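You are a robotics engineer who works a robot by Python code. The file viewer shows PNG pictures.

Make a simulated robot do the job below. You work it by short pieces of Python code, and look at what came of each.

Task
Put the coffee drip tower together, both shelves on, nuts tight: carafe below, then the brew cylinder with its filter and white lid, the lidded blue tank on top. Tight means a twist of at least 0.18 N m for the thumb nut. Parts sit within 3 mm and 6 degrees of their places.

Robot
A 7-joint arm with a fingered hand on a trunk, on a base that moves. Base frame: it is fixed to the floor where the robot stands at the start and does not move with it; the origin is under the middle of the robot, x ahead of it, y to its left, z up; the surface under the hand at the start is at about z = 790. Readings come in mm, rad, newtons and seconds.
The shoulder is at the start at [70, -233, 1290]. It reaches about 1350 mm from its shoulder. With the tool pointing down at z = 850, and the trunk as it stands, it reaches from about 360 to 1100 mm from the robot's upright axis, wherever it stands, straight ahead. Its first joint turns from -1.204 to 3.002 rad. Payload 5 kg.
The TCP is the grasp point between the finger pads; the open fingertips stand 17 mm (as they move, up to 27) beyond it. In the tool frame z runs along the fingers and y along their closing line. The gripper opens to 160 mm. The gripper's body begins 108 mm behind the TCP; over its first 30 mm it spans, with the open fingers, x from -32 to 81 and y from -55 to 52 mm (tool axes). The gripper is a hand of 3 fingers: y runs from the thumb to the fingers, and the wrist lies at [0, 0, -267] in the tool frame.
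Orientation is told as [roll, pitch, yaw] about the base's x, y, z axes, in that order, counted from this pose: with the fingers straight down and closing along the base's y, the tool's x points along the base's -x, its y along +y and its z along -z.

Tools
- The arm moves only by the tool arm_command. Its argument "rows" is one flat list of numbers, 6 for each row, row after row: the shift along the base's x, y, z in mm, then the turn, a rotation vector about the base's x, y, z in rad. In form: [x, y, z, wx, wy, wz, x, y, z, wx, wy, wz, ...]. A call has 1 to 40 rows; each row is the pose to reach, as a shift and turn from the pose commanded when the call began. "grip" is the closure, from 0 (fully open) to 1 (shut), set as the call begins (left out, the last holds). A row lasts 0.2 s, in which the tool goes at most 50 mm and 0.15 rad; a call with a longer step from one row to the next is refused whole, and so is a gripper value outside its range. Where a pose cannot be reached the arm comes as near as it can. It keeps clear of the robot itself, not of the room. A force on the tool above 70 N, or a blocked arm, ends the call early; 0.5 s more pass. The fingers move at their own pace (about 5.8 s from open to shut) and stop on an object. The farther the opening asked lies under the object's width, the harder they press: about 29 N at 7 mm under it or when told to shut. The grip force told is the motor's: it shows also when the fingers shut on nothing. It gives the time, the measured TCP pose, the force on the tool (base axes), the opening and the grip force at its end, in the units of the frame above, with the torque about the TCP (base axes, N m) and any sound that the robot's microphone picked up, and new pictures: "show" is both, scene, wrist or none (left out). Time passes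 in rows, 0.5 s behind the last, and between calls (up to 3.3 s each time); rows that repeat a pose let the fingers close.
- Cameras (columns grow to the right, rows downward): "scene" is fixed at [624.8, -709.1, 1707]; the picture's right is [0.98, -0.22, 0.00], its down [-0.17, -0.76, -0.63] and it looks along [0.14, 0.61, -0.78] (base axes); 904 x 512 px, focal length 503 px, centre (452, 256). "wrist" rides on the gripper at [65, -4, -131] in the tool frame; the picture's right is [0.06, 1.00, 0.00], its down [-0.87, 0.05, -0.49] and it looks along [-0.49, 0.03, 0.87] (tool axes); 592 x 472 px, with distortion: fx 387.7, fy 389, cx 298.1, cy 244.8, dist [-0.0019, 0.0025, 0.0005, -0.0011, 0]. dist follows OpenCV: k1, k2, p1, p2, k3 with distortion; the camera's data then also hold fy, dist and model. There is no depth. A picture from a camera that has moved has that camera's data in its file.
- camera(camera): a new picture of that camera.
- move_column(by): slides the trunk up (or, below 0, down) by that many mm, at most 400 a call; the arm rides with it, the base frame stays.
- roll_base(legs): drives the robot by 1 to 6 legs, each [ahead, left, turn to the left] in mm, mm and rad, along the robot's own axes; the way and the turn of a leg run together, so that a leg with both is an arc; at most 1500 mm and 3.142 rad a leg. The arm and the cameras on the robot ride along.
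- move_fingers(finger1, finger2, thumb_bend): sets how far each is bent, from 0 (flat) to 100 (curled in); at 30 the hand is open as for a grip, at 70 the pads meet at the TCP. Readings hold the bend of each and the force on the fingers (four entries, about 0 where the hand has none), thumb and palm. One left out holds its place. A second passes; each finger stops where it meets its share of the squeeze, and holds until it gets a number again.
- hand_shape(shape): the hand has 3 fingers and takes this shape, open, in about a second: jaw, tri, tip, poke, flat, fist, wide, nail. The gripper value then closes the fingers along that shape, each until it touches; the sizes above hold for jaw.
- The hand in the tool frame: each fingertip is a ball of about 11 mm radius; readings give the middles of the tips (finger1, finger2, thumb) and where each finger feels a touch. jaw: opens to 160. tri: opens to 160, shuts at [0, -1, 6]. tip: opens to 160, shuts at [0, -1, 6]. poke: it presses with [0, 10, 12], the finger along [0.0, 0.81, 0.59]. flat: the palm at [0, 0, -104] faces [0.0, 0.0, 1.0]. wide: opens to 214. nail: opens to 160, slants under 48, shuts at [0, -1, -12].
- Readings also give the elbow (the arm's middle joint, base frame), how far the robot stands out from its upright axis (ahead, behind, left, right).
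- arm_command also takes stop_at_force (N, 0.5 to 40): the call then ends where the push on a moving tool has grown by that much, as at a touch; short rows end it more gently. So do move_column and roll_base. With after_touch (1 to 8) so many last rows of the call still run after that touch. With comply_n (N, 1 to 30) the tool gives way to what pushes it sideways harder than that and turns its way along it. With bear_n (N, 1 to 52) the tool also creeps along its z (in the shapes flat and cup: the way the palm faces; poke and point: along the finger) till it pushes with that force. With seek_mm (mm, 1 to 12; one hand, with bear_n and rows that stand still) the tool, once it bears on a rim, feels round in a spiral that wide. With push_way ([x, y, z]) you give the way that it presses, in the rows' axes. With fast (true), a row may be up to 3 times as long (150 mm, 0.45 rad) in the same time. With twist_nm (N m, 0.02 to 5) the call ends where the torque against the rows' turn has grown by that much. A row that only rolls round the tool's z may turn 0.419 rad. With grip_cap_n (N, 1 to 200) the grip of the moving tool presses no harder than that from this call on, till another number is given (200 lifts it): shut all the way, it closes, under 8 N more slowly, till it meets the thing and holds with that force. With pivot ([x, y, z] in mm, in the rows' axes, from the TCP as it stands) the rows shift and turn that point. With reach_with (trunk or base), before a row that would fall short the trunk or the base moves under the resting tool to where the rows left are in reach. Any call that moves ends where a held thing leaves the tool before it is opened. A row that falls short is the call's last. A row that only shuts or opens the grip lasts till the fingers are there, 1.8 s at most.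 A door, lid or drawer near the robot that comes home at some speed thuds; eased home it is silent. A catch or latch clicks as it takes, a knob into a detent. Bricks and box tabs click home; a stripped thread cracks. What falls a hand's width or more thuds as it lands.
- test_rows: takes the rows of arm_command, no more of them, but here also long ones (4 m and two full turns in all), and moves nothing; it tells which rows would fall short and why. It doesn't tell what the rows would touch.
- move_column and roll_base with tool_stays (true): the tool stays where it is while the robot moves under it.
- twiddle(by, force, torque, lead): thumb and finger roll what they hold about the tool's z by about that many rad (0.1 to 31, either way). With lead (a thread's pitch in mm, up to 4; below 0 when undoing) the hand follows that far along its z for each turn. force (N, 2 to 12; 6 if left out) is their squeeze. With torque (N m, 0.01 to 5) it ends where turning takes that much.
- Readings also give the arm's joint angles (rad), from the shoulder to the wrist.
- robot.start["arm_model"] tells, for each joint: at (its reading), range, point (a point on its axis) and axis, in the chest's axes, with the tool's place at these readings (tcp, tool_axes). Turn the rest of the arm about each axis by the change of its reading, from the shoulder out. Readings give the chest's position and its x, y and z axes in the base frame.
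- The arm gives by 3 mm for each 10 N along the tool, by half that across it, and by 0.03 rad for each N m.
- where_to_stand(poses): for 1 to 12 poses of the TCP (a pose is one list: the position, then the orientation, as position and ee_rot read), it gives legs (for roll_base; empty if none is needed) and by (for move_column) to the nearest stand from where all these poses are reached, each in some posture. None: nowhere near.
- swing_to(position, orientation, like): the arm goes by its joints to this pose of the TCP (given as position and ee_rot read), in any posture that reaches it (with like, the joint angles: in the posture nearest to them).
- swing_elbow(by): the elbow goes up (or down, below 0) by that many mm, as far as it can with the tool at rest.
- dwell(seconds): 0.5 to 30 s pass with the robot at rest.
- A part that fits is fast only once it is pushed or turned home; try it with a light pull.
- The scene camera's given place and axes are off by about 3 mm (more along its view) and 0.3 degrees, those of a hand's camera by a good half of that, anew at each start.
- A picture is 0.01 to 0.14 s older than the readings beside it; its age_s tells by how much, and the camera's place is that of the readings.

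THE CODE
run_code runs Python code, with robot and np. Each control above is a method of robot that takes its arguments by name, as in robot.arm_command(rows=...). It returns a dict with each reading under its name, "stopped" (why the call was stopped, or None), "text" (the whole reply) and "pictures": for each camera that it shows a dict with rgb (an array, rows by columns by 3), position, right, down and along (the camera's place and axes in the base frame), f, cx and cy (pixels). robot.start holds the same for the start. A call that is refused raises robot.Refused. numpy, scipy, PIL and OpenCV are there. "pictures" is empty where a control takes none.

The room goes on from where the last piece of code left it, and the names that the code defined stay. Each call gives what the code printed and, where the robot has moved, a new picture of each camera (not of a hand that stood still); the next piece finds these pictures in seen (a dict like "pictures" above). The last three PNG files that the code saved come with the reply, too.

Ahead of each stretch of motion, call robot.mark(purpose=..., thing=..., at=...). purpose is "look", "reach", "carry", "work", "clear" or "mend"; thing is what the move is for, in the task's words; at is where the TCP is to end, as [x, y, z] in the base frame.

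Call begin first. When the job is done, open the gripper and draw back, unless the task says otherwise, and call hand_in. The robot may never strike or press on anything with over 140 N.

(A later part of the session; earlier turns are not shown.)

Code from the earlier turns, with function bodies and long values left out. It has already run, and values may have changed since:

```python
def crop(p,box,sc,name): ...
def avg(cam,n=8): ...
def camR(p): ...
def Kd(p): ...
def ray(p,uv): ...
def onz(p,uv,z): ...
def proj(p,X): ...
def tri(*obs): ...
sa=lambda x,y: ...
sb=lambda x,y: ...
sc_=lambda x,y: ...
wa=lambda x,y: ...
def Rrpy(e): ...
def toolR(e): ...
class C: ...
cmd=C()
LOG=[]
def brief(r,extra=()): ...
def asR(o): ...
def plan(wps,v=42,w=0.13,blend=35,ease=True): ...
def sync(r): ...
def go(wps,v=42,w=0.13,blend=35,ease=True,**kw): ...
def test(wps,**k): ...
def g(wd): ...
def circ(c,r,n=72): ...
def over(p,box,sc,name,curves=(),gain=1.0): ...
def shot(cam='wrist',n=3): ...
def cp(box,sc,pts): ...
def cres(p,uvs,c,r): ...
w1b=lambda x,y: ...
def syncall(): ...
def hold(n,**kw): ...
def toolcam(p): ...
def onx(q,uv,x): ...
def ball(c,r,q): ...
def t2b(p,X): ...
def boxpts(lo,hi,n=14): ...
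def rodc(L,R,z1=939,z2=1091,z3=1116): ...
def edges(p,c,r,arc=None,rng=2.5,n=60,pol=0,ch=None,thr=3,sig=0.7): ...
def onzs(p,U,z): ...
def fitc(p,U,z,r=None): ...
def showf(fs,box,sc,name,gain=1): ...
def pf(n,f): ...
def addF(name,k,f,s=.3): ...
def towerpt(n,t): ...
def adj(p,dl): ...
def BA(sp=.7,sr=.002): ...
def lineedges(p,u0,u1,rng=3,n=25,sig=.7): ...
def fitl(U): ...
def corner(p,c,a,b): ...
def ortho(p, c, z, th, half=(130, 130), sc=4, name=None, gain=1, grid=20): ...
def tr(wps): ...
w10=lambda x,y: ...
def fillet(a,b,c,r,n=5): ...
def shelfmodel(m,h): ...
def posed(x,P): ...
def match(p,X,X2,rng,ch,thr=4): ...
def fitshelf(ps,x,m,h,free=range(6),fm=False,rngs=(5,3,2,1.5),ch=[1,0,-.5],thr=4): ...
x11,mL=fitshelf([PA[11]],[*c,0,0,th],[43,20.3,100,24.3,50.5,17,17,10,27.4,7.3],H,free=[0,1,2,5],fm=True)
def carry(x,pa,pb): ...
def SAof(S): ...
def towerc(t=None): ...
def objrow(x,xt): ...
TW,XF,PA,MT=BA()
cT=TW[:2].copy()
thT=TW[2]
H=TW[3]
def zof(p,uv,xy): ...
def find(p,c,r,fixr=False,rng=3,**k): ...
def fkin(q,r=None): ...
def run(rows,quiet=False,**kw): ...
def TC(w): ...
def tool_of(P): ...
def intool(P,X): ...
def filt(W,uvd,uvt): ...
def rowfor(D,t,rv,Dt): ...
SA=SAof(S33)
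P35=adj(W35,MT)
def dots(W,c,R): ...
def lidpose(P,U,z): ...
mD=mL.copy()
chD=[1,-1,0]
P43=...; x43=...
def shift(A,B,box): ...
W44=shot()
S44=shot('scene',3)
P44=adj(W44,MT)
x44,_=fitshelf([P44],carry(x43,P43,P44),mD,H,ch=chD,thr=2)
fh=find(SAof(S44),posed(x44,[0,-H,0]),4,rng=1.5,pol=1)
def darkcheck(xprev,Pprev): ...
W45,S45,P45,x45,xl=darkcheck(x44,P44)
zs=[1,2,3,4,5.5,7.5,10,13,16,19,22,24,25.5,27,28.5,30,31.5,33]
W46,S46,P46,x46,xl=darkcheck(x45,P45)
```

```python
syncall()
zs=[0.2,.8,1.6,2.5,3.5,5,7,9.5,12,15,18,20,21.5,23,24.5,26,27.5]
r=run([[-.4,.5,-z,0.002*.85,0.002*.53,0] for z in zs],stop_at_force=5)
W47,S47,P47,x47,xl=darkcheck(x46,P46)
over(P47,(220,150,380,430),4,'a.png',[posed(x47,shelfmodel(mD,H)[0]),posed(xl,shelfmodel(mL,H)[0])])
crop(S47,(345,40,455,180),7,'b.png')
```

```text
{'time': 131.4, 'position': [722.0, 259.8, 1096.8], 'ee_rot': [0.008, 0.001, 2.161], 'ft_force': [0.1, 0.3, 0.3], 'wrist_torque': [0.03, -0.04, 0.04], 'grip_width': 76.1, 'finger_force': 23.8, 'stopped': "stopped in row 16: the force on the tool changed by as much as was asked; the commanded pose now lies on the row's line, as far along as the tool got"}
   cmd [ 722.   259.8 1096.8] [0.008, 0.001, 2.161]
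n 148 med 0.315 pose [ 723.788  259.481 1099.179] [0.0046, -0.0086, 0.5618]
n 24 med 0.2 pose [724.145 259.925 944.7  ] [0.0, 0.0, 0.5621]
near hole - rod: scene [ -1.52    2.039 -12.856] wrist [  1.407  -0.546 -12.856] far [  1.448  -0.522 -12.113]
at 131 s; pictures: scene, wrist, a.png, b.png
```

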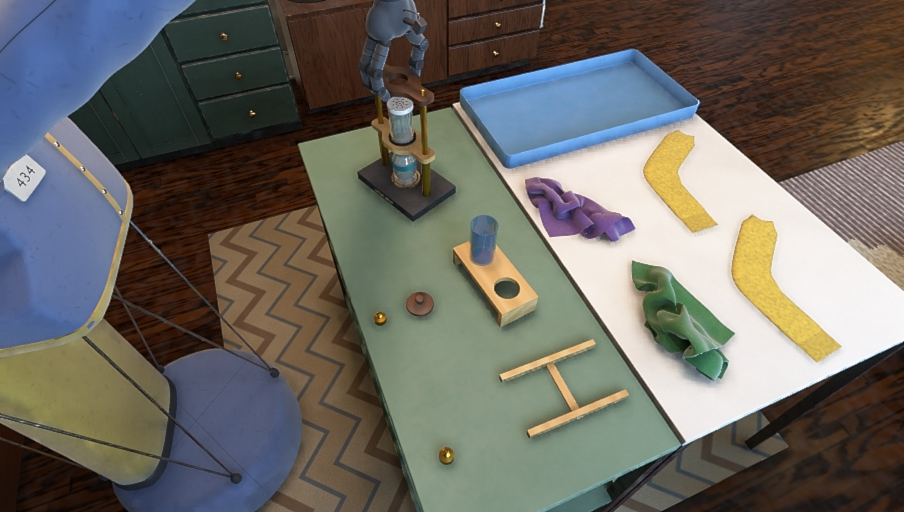

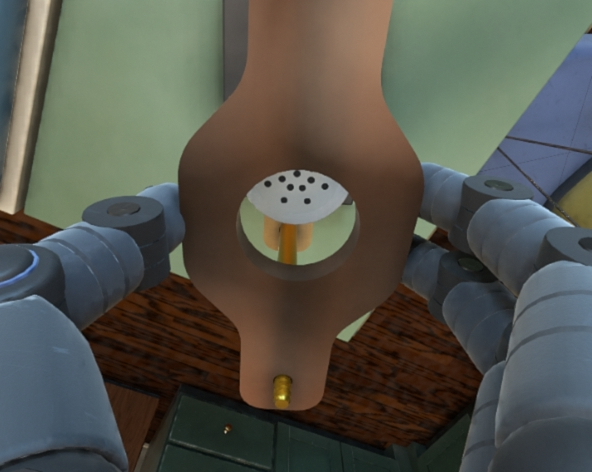

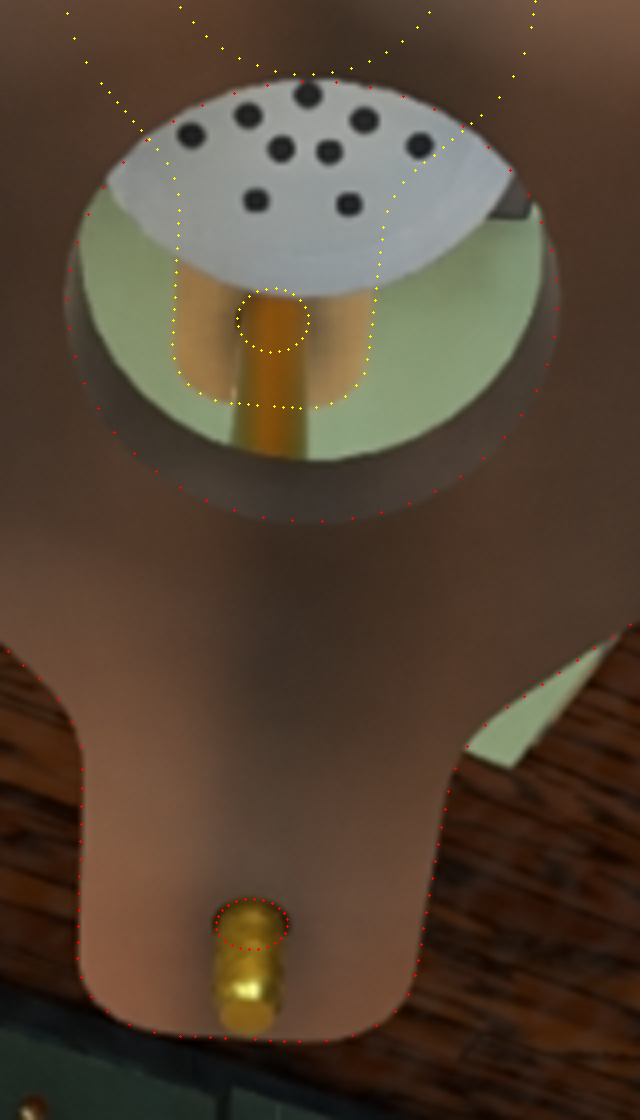

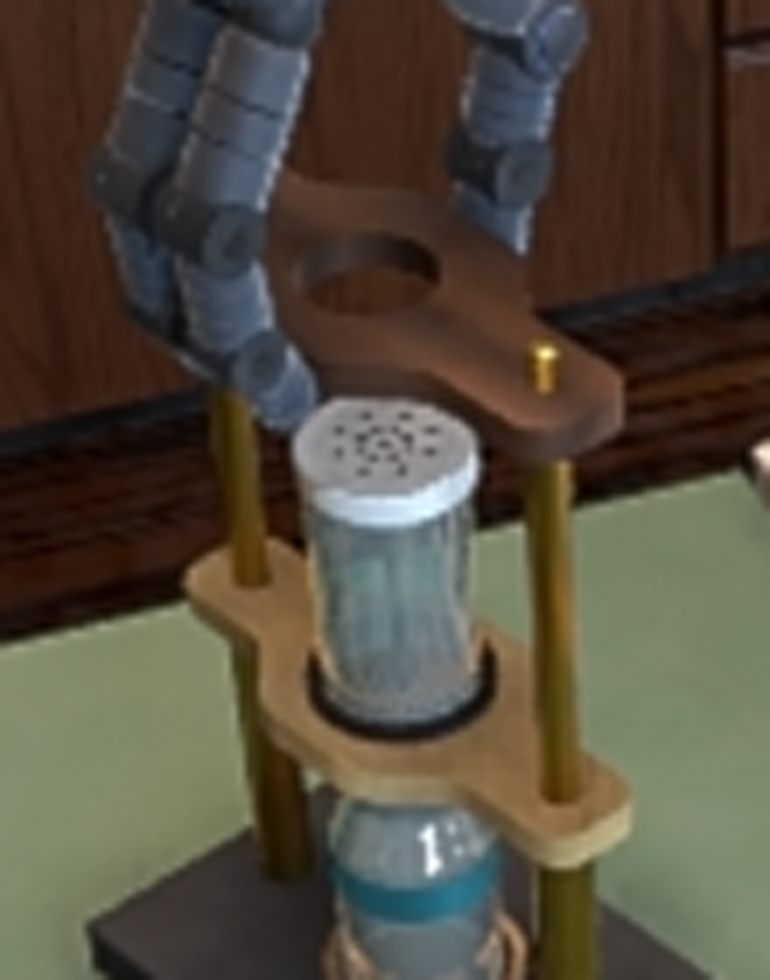

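```python
f1=fitc(PA[1],cp((35,70),12,[(183,370),(225,260),(330,205),(450,220),(570,290),(655,410),(675,540),(635,650),(530,700),(410,690),(275,605),(200,490)]),805);print(f1)
n1=f1[0][:2]
def nutc(n,z0=790,h=15,R=14): return [circ([*n,z0],R),circ([*n,z0+h],R),np.array([[*n,z] for z in np.arange(z0,z0+41,5)])]
over(P35,(335,362,410,447),12,'a.png',nutc(n1));over(PA[1],(35,70,115,145),10,'b.png',nutc(n1))
n2=onz(SA,sc_(158,870),805)[:2];print(n2)
over(PA[11],(495,62,575,135),10,'c.png',nutc(n2))
```

```text
(array([ 603.095, -133.64 ,  805.   ]), np.float64(13.517200396748523), 0.059014898636881696)
[ 680.83  -441.142]
at 131 s; pictures: a.png, b.png, c.png
```

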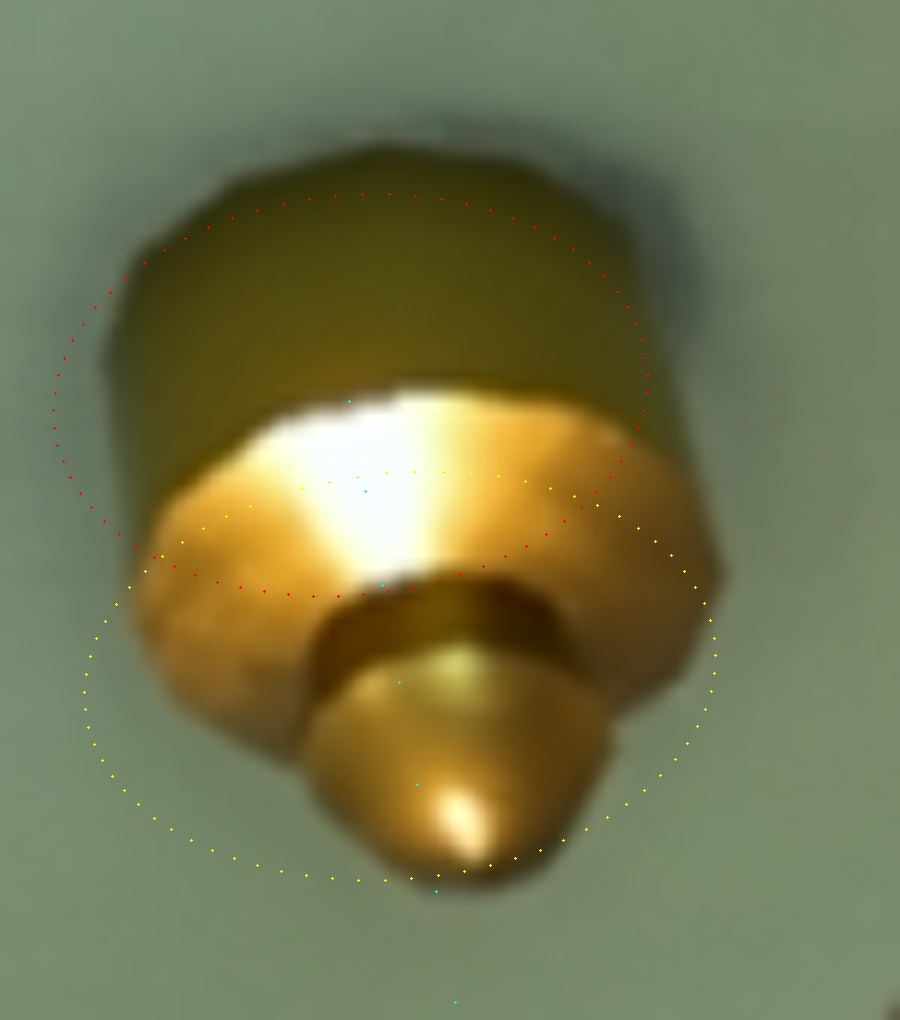

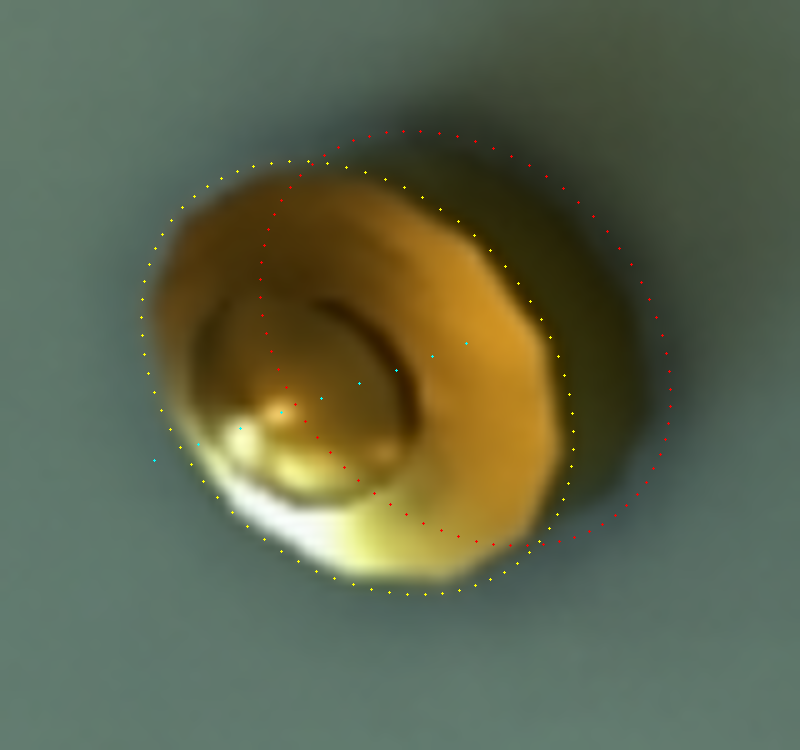

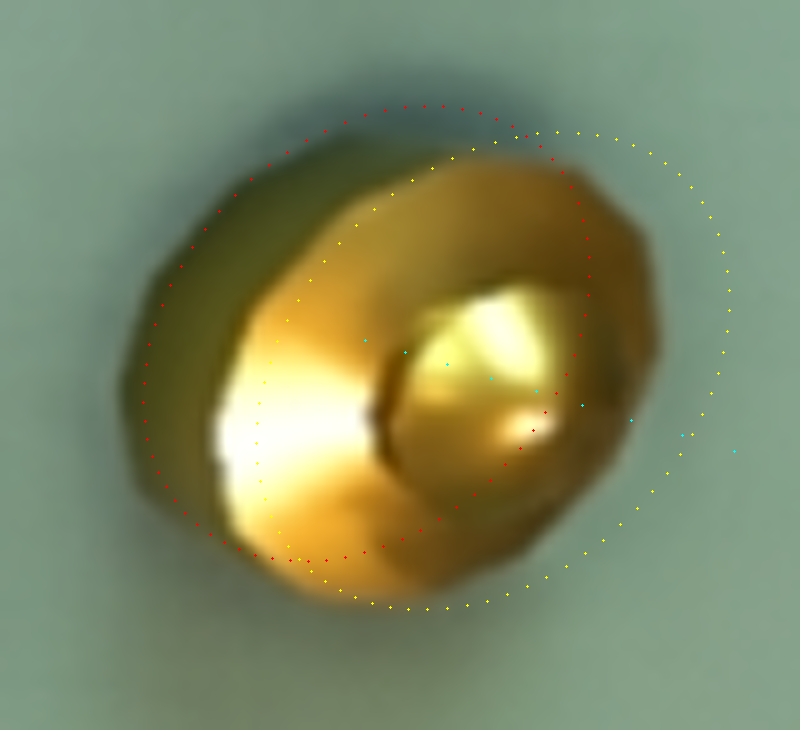

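```python
robot.mark(purpose='clear',thing='upper shelf',at=[722,260,1150])
r=hold(1,grip=g(96))
n1=np.array([602.3,-135.0]);yw=2.9
TX=lambda y:np.array([-np.cos(y),-np.sin(y)]);TY=lambda y:np.array([-np.sin(y),np.cos(y)])
tgt=n1-2.5*TY(yw)
syncall()
r=run([[0,0,z,0,0,0] for z in (8,24,44)],quiet=True)
W48=shot()
robot.mark(purpose='reach',thing='thumb nut',at=[float(tgt[0]),float(tgt[1]),808])
syncall()
rows=plan([((690,215,1165),2.2),((*(tgt+[5,40]),1010),2.8),((*tgt,930),yw),((*tgt,862),yw)],blend=50,v=44)
r=run(rows,grip=g(38))
W49=shot();S49=shot('scene',3);P49=adj(W49,MT)
print(r['joint angles'])
over(P49,(240,110,370,240),8,'a.png',nutc(n1,h=12.5,R=13.5))
P48=adj(W48,MT);x48,_=fitshelf([P48],[*cT,1099,0,0,thT],mD,H,ch=chD,thr=2)
crop(S49,(345,40,465,220),6,'b.png')
```

```text
{'time': 132.7, 'position': [721.7, 259.8, 1096.4], 'ee_rot': [0.008, 0.003, 2.159], 'ft_force': [0.5, -0.5, 0.4], 'wrist_torque': [0.05, 0.01, -0.02], 'grip_width': 94.8, 'finger_force': 0.0, 'stopped': None}
   cmd [ 722.   259.8 1096.8] [0.008, 0.001, 2.161]
  !! mean force: [0.22, 0.29, 0.65]
{'time': 137.1, 'position': [602.8, -134.1, 860.1], 'ee_rot': [0.0, -0.002, 2.902], 'ft_force': [-0.3, 0.1, -0.6], 'wrist_torque': [-0.04, 0.01, 0.0], 'grip_width': 38.3, 'finger_force': 0.0, 'stopped': None}
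   cmd [ 602.898 -132.573  862.   ] [0.0, 0.0, 2.9]
[1.908, 0.534, -2.197, 2.135, -1.045, 0.024, -1.391]
n 172 med 0.198 pose [ 722.796  258.595 1098.308] [0.0028, 0.0004, 0.5611]
at 137 s; pictures: scene, wrist, a.png, b.png
```

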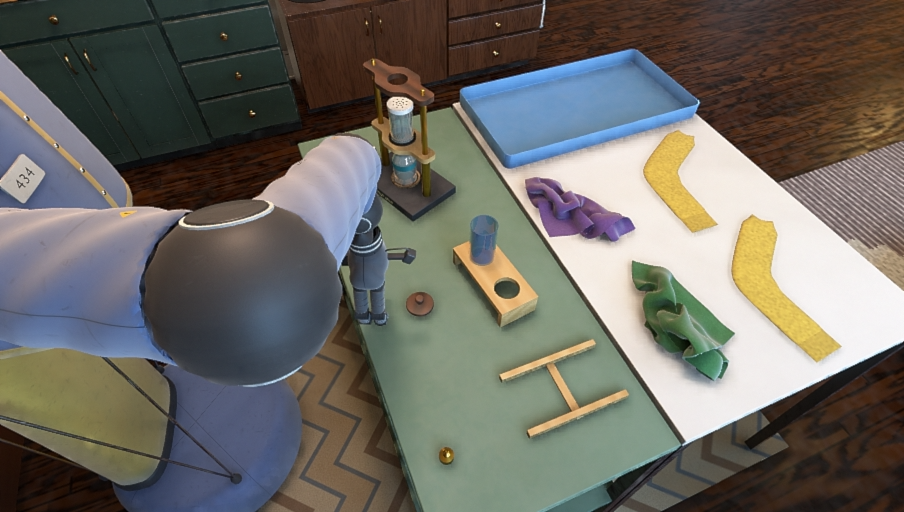

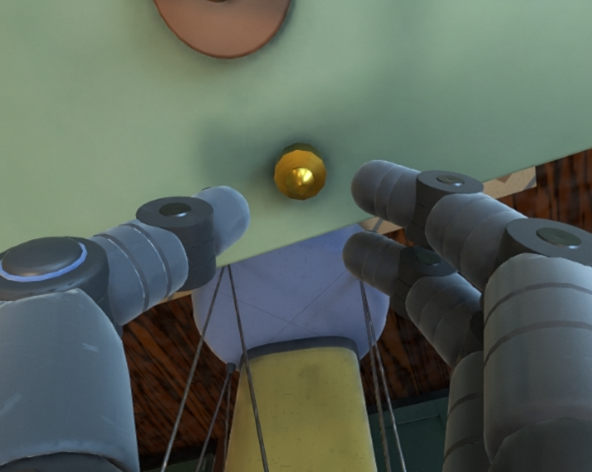

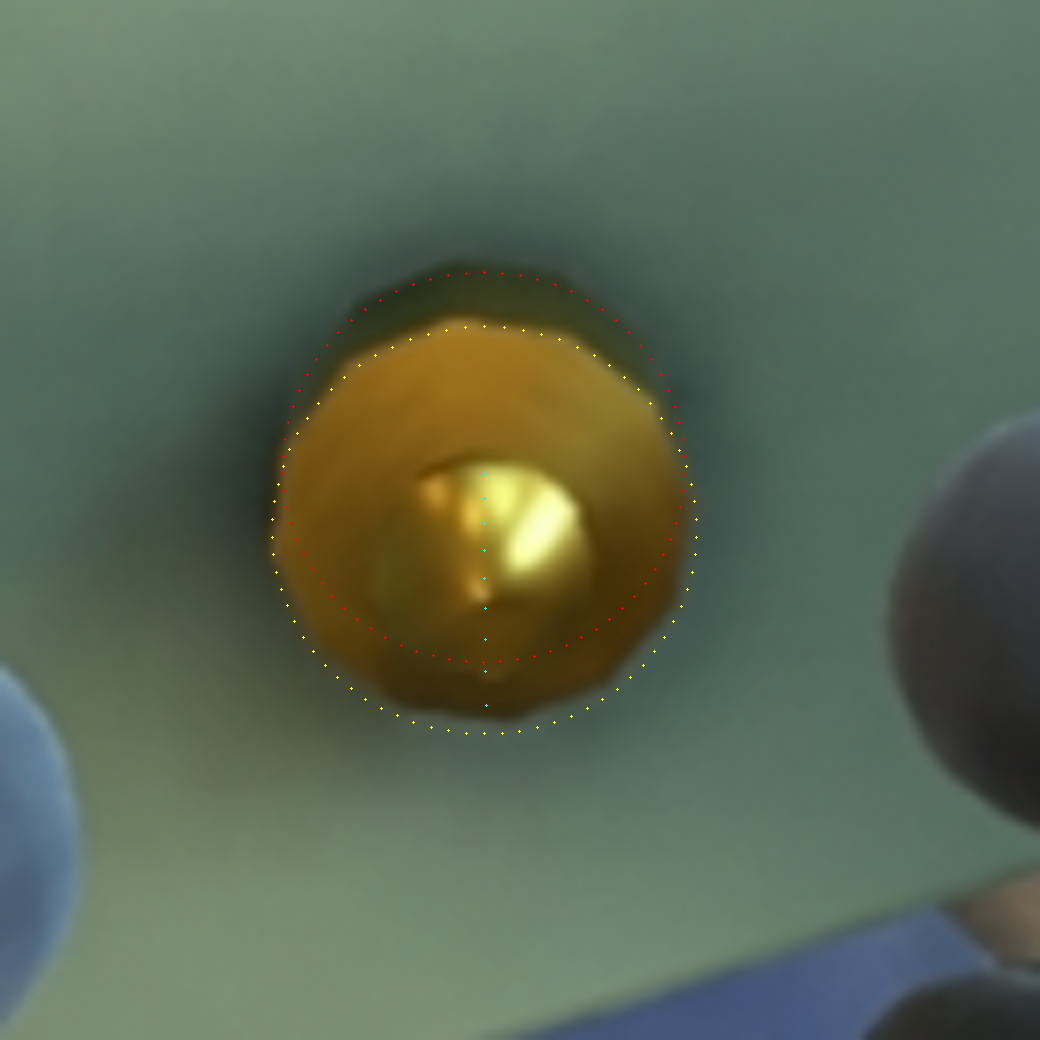

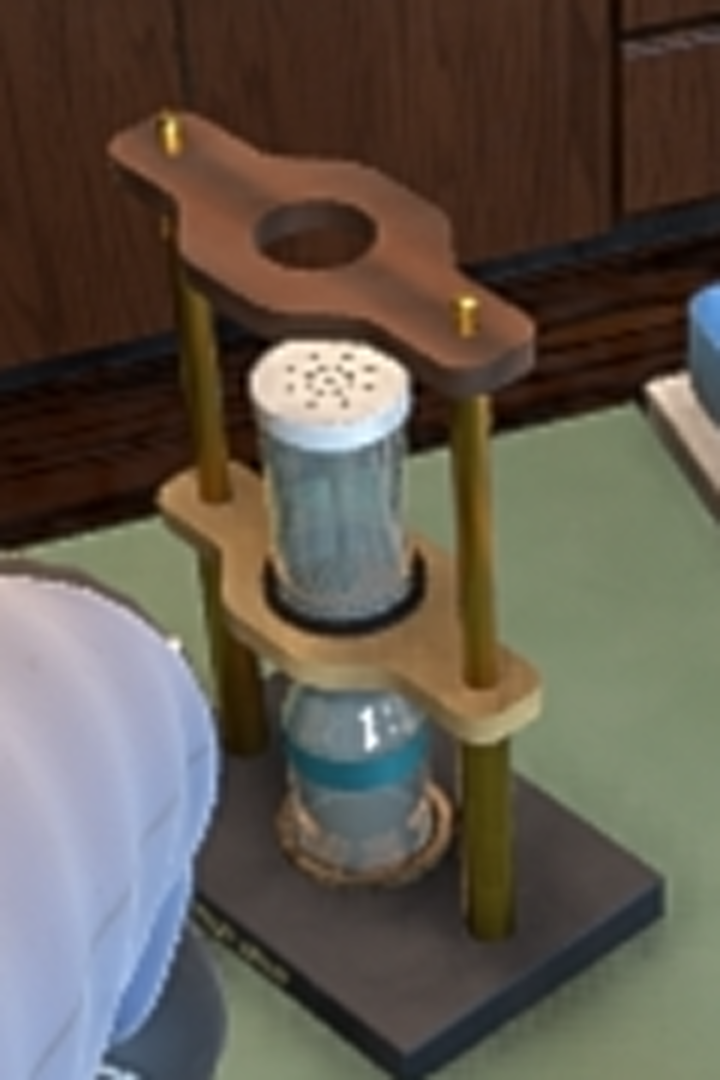

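```python
chN=[1,-1,0]
def nutfit(P,c,z,rng=3,**k):
    f_=find(P,[c[0],c[1],z],13.1,rng=rng,pol=-1,ch=chN,thr=1.5,**k);pf('nut',f_);return f_
fn=nutfit(P49,n1,802.5);t,Rt=tool_of(P49);print(intool(P49,fn['c']))
d=fn['c'][:2]-3.0*TY(yw)-t[:2];print(d)
syncall()
zs=[5,10,15,20,25,30,35,40,44,47,49,50.5,52,53.5,55,56.5]
r=run([[*(d*min(1,z/15)),-z,0,0,0] for z in zs],stop_at_force=2.5)
print(r['fingertips'],r.get('touch'))
W50=shot();P50=adj(W50,MT)
fn=nutfit(P50,fn['c'],802.5,rng=5);print(intool(P50,fn['c']))
over(P50,(220,140,390,290),6,'a.png',nutc(fn['c'][:2],h=12.5,R=13.1))
```

```text
nut [ 603.007 -134.945  802.5  ] 13.19 0.1 60
[ 0.105  0.79  58.505]
[0.664 2.132]
{'time': 140.6, 'position': [603.7, -130.5, 807.6], 'ee_rot': [0.0, -0.002, 2.902], 'ft_force': [0.6, 0.4, 1.2], 'wrist_torque': [-0.01, 0.06, 0.03], 'grip_width': 38.6, 'finger_force': 0.1, 'stopped': "stopped in row 15: the force on the tool changed by as much as was asked; the commanded pose now lies on the row's line, as far along as the tool got"}
   cmd [ 603.7 -130.5  807.6] [0.0, -0.002, 2.902]
[[14.5, 30.3, 6.1], [-14.5, 31.0, 6.1], [-0.7, -31.0, 4.7]] [None, [-14.7, 29.2, 18.9], [0.2, -35.1, 18.2]]
nut [ 603.117 -134.444  802.5  ] 13.15 0.11 60
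[-0.89   4.57   6.366]
at 141 s; pictures: scene, wrist, a.png
```

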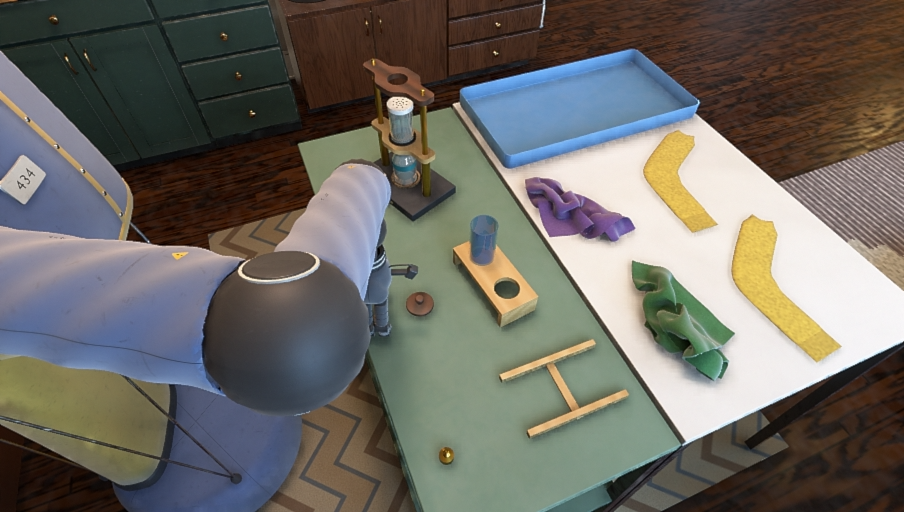

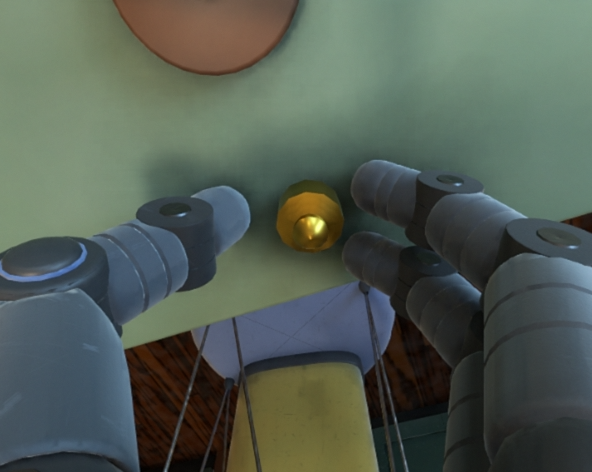

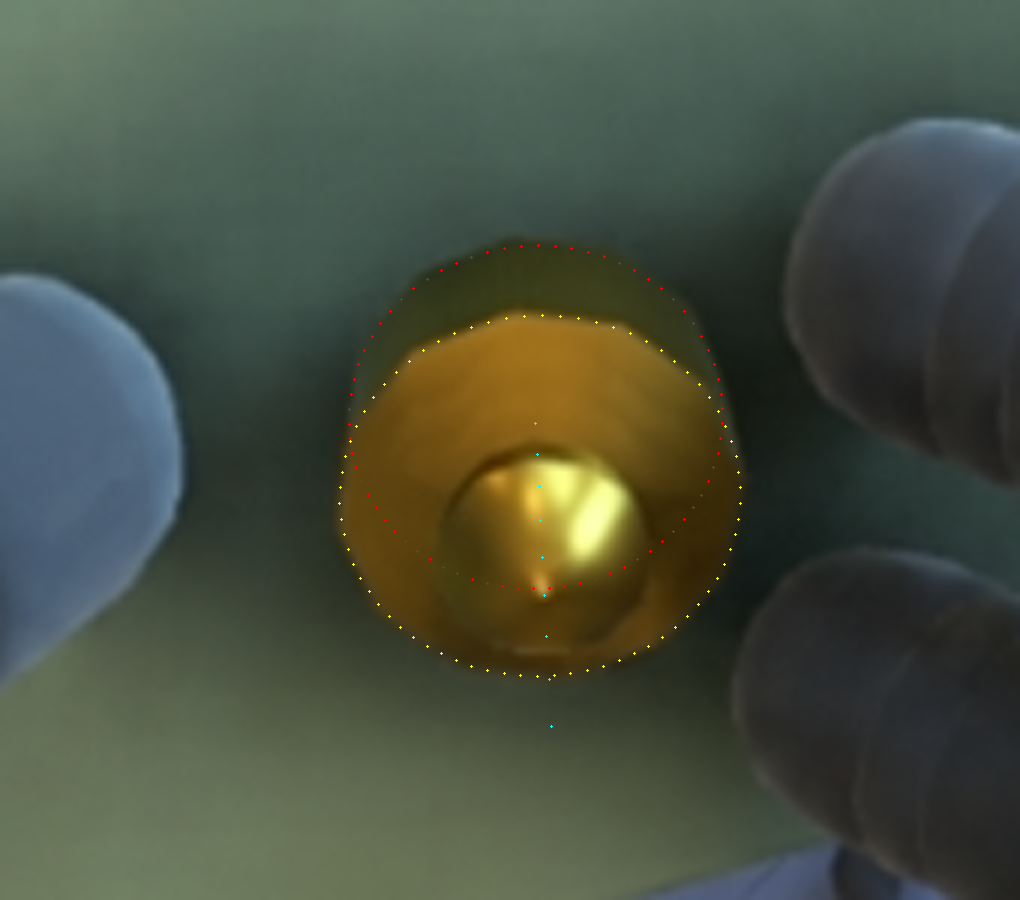

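```python
r=hold(1,grip=g(4),grip_cap_n=14)
print(r['fingertips'],r.get('touch'),r['finger forces'],r['bend'])
W51=shot();P51=adj(W51,MT)
fn=nutfit(P51,fn['c'],803.2,rng=6,arc=[(50,150),(200,320)]);print(intool(P51,fn['c']))
over(P51,(220,140,390,290),6,'a.png',nutc(fn['c'][:2],h=13.2,R=13.1))
```

```text
{'time': 142.2, 'position': [603.3, -130.3, 808.7], 'ee_rot': [0.0, -0.002, 2.902], 'ft_force': [0.0, -0.3, 0.0], 'wrist_torque': [-0.05, 0.04, -0.01], 'grip_width': 16.0, 'finger_force': 9.8, 'stopped': None}
   cmd [ 603.7 -130.5  807.6] [0.0, -0.002, 2.902]
  !! mean force: [0.05, -0.07, 1.76]
[[15.3, 17.7, 5.9], [-14.9, 19.3, 6.0], [0.4, -18.4, 5.3]] [[9.9, 10.8, 6.6], [-9.7, 11.9, 6.2], [-0.5, -9.7, 4.8]] [3.9, 5.0, 0.0, 0.0, 9.1, 0.1] [66.0, 66.0, 66.0]
nut [ 603.364 -133.186  803.2  ] 13.0 0.09 32
[0.043 2.96  5.444]
at 142 s; pictures: scene, wrist, a.png
```

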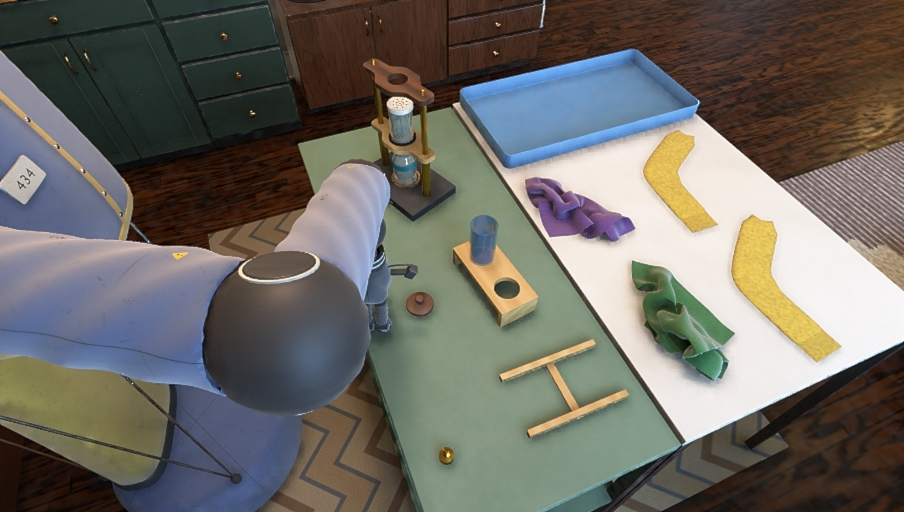

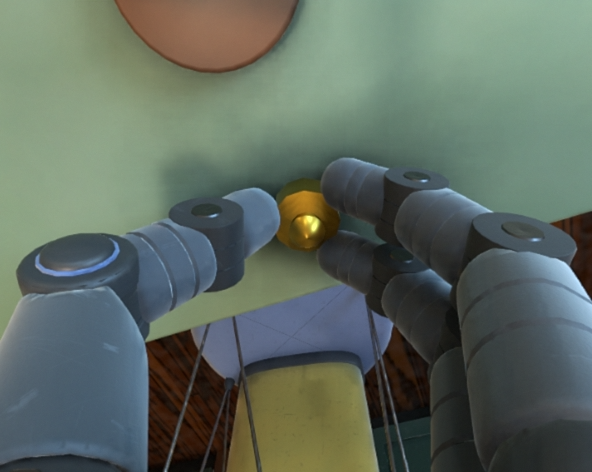

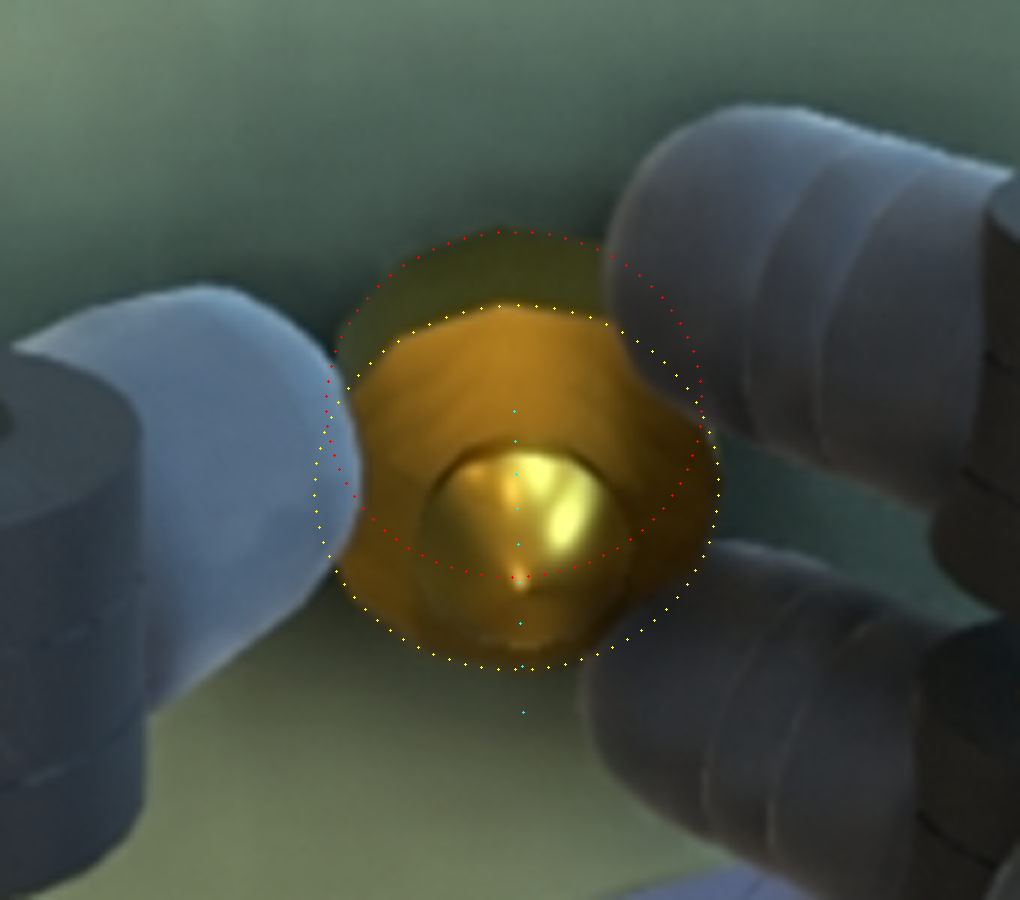

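```python
syncall()
rL=towerpt('tipL',TW)[:2];rR=towerpt('tipR',TW)[:2]
def tr2(wps):
    y0=2.902
    rows=[np.r_[np.array(p)-cmd.p,0,0,y-y0] for p,y in wps]
    print(robot.test_rows(rows=[float(x) for x in np.ravel(rows)])['text'])
for rr in (rL,rR):
    tr2([((603,-130,900),2.9),((630,150,1165),3.6),((*rr,1160),4.1),((*rr,1125),4.1)]+[((*rr,1122),y) for y in (3,2,1,0,-.5,-1,-1.3)])
```

```text
every row is in reach
fingertips at the last pose, as now bent (base frame): [[694.0, 347.0, 1116.0], [703.0, 318.0, 1116.0], [663.0, 322.0, 1117.0]]
every row is in reach
fingertips at the last pose, as now bent (base frame): [[779.0, 212.0, 1116.0], [788.0, 183.0, 1116.0], [748.0, 187.0, 1117.0]]
at 142 s; pictures: scene, wrist
```

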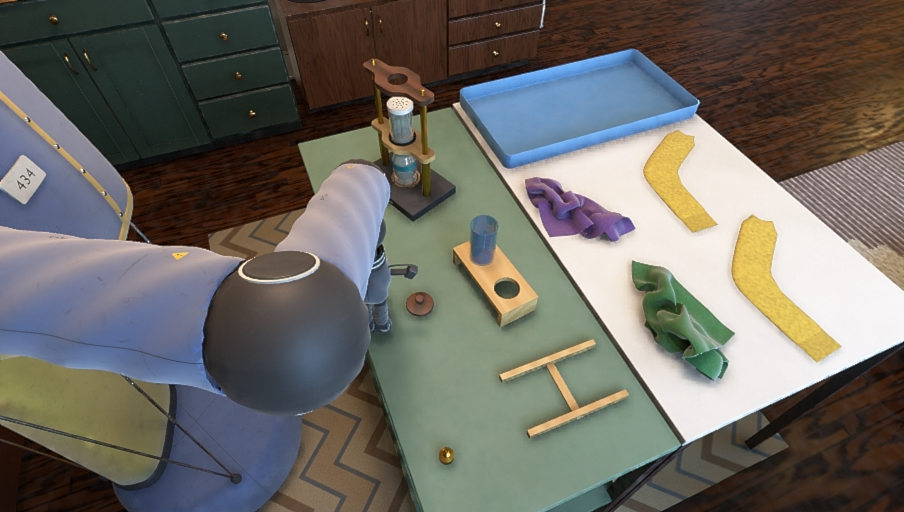

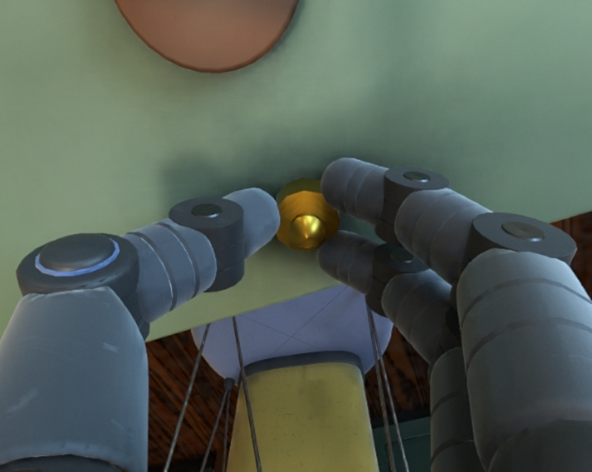

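```python
yw=4.15;tgt=rR-3.0*TY(yw)
robot.mark(purpose='carry',thing='thumb nut',at=[float(tgt[0]),float(tgt[1]),1128])
syncall()
p0=cmd.p.copy();pre=np.array([[0,0,z,0,0,0] for z in (6,18)],float);cmd.p=p0+[0,0,18]
rows=plan([((*p0[:2],900),2.95),((700,90,1175),3.95),((*tgt,1175),yw),((*tgt,1140),yw)],blend=55)+[0,0,18,0,0,0]
cmd.p=p0;print((rows[-7:,:3]+p0).round());r=run(np.vstack([pre,rows]))
print(r['fingertips'],r.get('touch'),r['finger forces'],r['joint angles'])
def nutcheck(name='a.png',free=[0,1,2,5]):
    W=shot();P=adj(W,MT);q=TC(W);t,Rt=tool_of(P)
    x,_=fitshelf([P],[*cT,1099,0,0,thT],mD,H,free=free,ch=chD,thr=2,rngs=(8,5,3,2,1.5))
    a=find(q,[0,3,5.4],13.1,rng=6,pol=-1,ch=chN,thr=1.5,arc=[(50,150),(200,320)],fixr=True)
    b=find(q,[*a['c'][:2],18.7],13.1,rng=4,pol=1,ch=[0,0,1],thr=1,arc=[(65,160)],fixr=True)
    A=t+Rt@a['c'];B=t+Rt@b['c'];print('nut top(tool)',a['c'],'bottom',b['c'],a['e'],b['e'])
    hs=[posed(x,[0,s*H,0]) for s in(1,-1)];h=min(hs,key=lambda v:np.linalg.norm(v-A))
    print('hole',h,'top-hole',A-h,'bottom-hole',B-h,'hole in tool',(h-t)@Rt)
    over(q,(60,0,480,330),3,name,[(posed(x,shelfmodel(mD,H)[0])-t)@Rt,np.r_[circ(a['c'],13.1,40),circ(b['c'],13.1,40)]])
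    return W,A,B,h
W52,A,B,h=nutcheck();S52=shot('scene',3);crop(S52,(380,30,470,120),9,'b.png')
```

```text
[[ 683.   52. 1128.]
 [ 696.   79. 1155.]
 [ 713.  111. 1172.]
 [ 733.  146. 1175.]
 [ 754.  180. 1171.]
 [ 762.  194. 1153.]
 [ 762.  194. 1140.]]
{'time': 146.2, 'position': [763.7, 193.6, 1140.7], 'ee_rot': [0.002, 0.0, -2.131], 'ft_force': [0.1, -0.2, -0.3], 'wrist_torque': [0.0, 0.01, -0.02], 'grip_width': 15.5, 'finger_force': 14.2, 'stopped': None}
   cmd [ 762.379  194.057 1140.   ] [0.0, 0.0, -2.1332]
[[15.3, 17.7, 5.9], [-14.9, 19.3, 6.0], [0.4, -18.4, 5.3]] [[10.4, 10.6, 6.3], [-11.5, 11.8, 6.2], [0.1, -8.5, 4.9]] [5.8, 6.5, 0.1, 0.0, 12.3, 0.1] [2.159, -0.047, -2.032, 1.415, -1.18, 0.66, -2.698]
n 100 med 0.198 pose [ 722.262  260.185 1100.044] [0.0, 0.0, 0.5602]
nut top(tool) [0.147 3.637 5.4  ] bottom [ 1.504  3.766 18.7  ] 0.14005056315344167 0.13043086685414718
hole [ 764.685  192.543 1100.044] top-hole [ 2.302 -0.135 34.835] bottom-hole [ 3.168  0.965 21.539] hole in tool [-1.051  1.559 40.229]
at 146 s; pictures: scene, wrist, a.png, b.png
```

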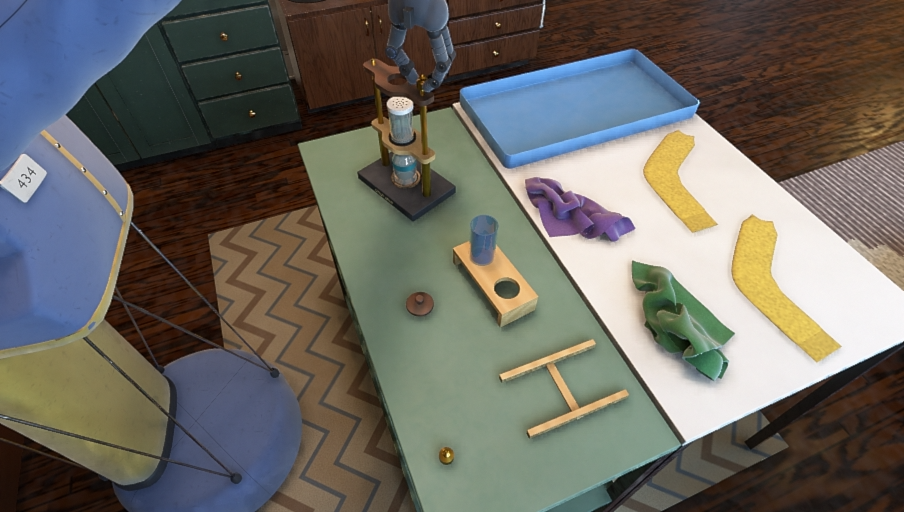

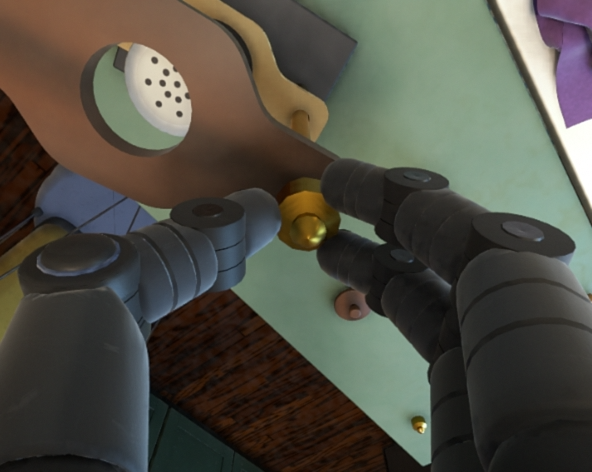

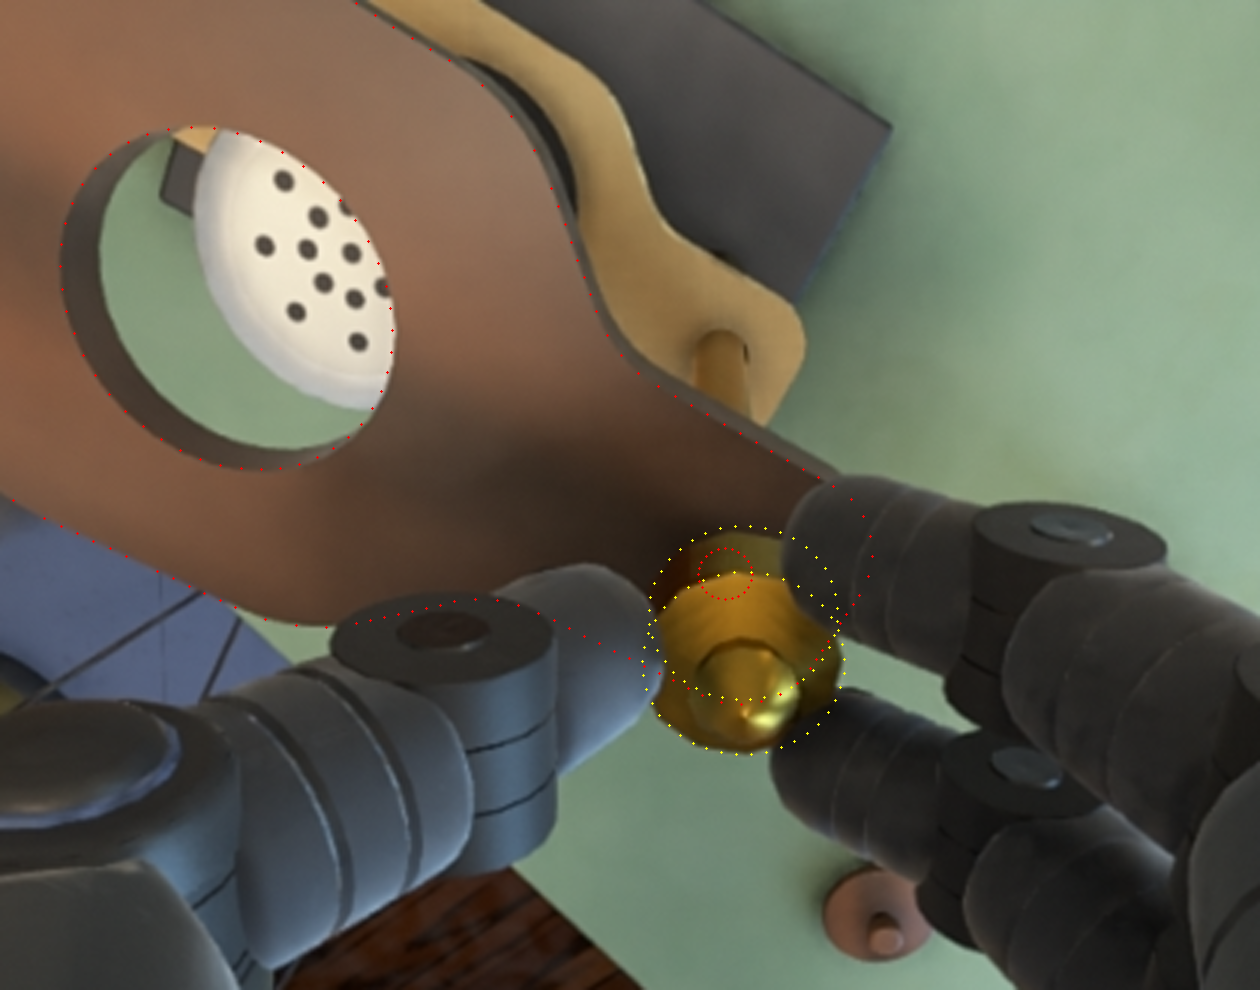

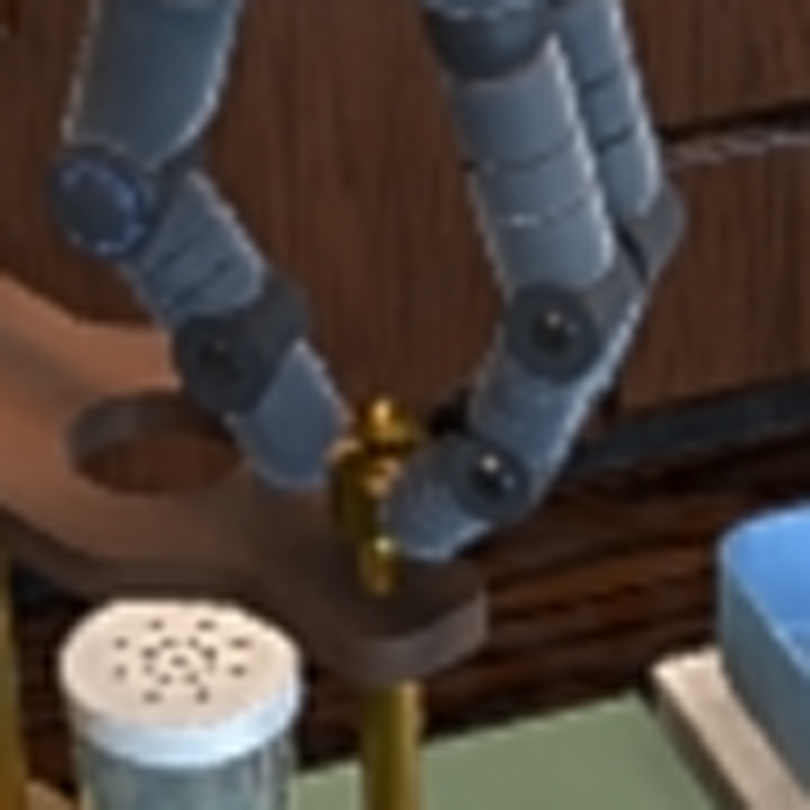

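```python
syncall()
r=run([[-1,0,-1.5,0,0,0],[-2,.1,-4,0,0,0],[-2,.1,-6.5,0,0,0]])
W53,A,B,h=nutcheck()
```

```text
{'time': 147.0, 'position': [762.7, 194.4, 1132.4], 'ee_rot': [0.002, 0.0, -2.131], 'ft_force': [0.2, -0.4, -1.3], 'wrist_torque': [-0.01, 0.02, 0.01], 'grip_width': 15.5, 'finger_force': 14.3, 'stopped': None}
   cmd [ 761.7  193.7 1134.2] [0.002, 0.0, -2.131]
n 103 med 0.227 pose [ 723.346  258.004 1098.771] [0.0, 0.0, 0.5586]
nut top(tool) [0.139 3.625 5.4  ] bottom [ 1.427  3.798 18.7  ] 0.1354807585413873 0.1277004775844066
hole [ 765.663  190.297 1098.771] top-hole [ 0.232  0.792 29.598] bottom-hole [ 1.096  1.792 16.301] hole in tool [-0.694  3.782 34.998]
at 147 s; pictures: scene, wrist, a.png
```

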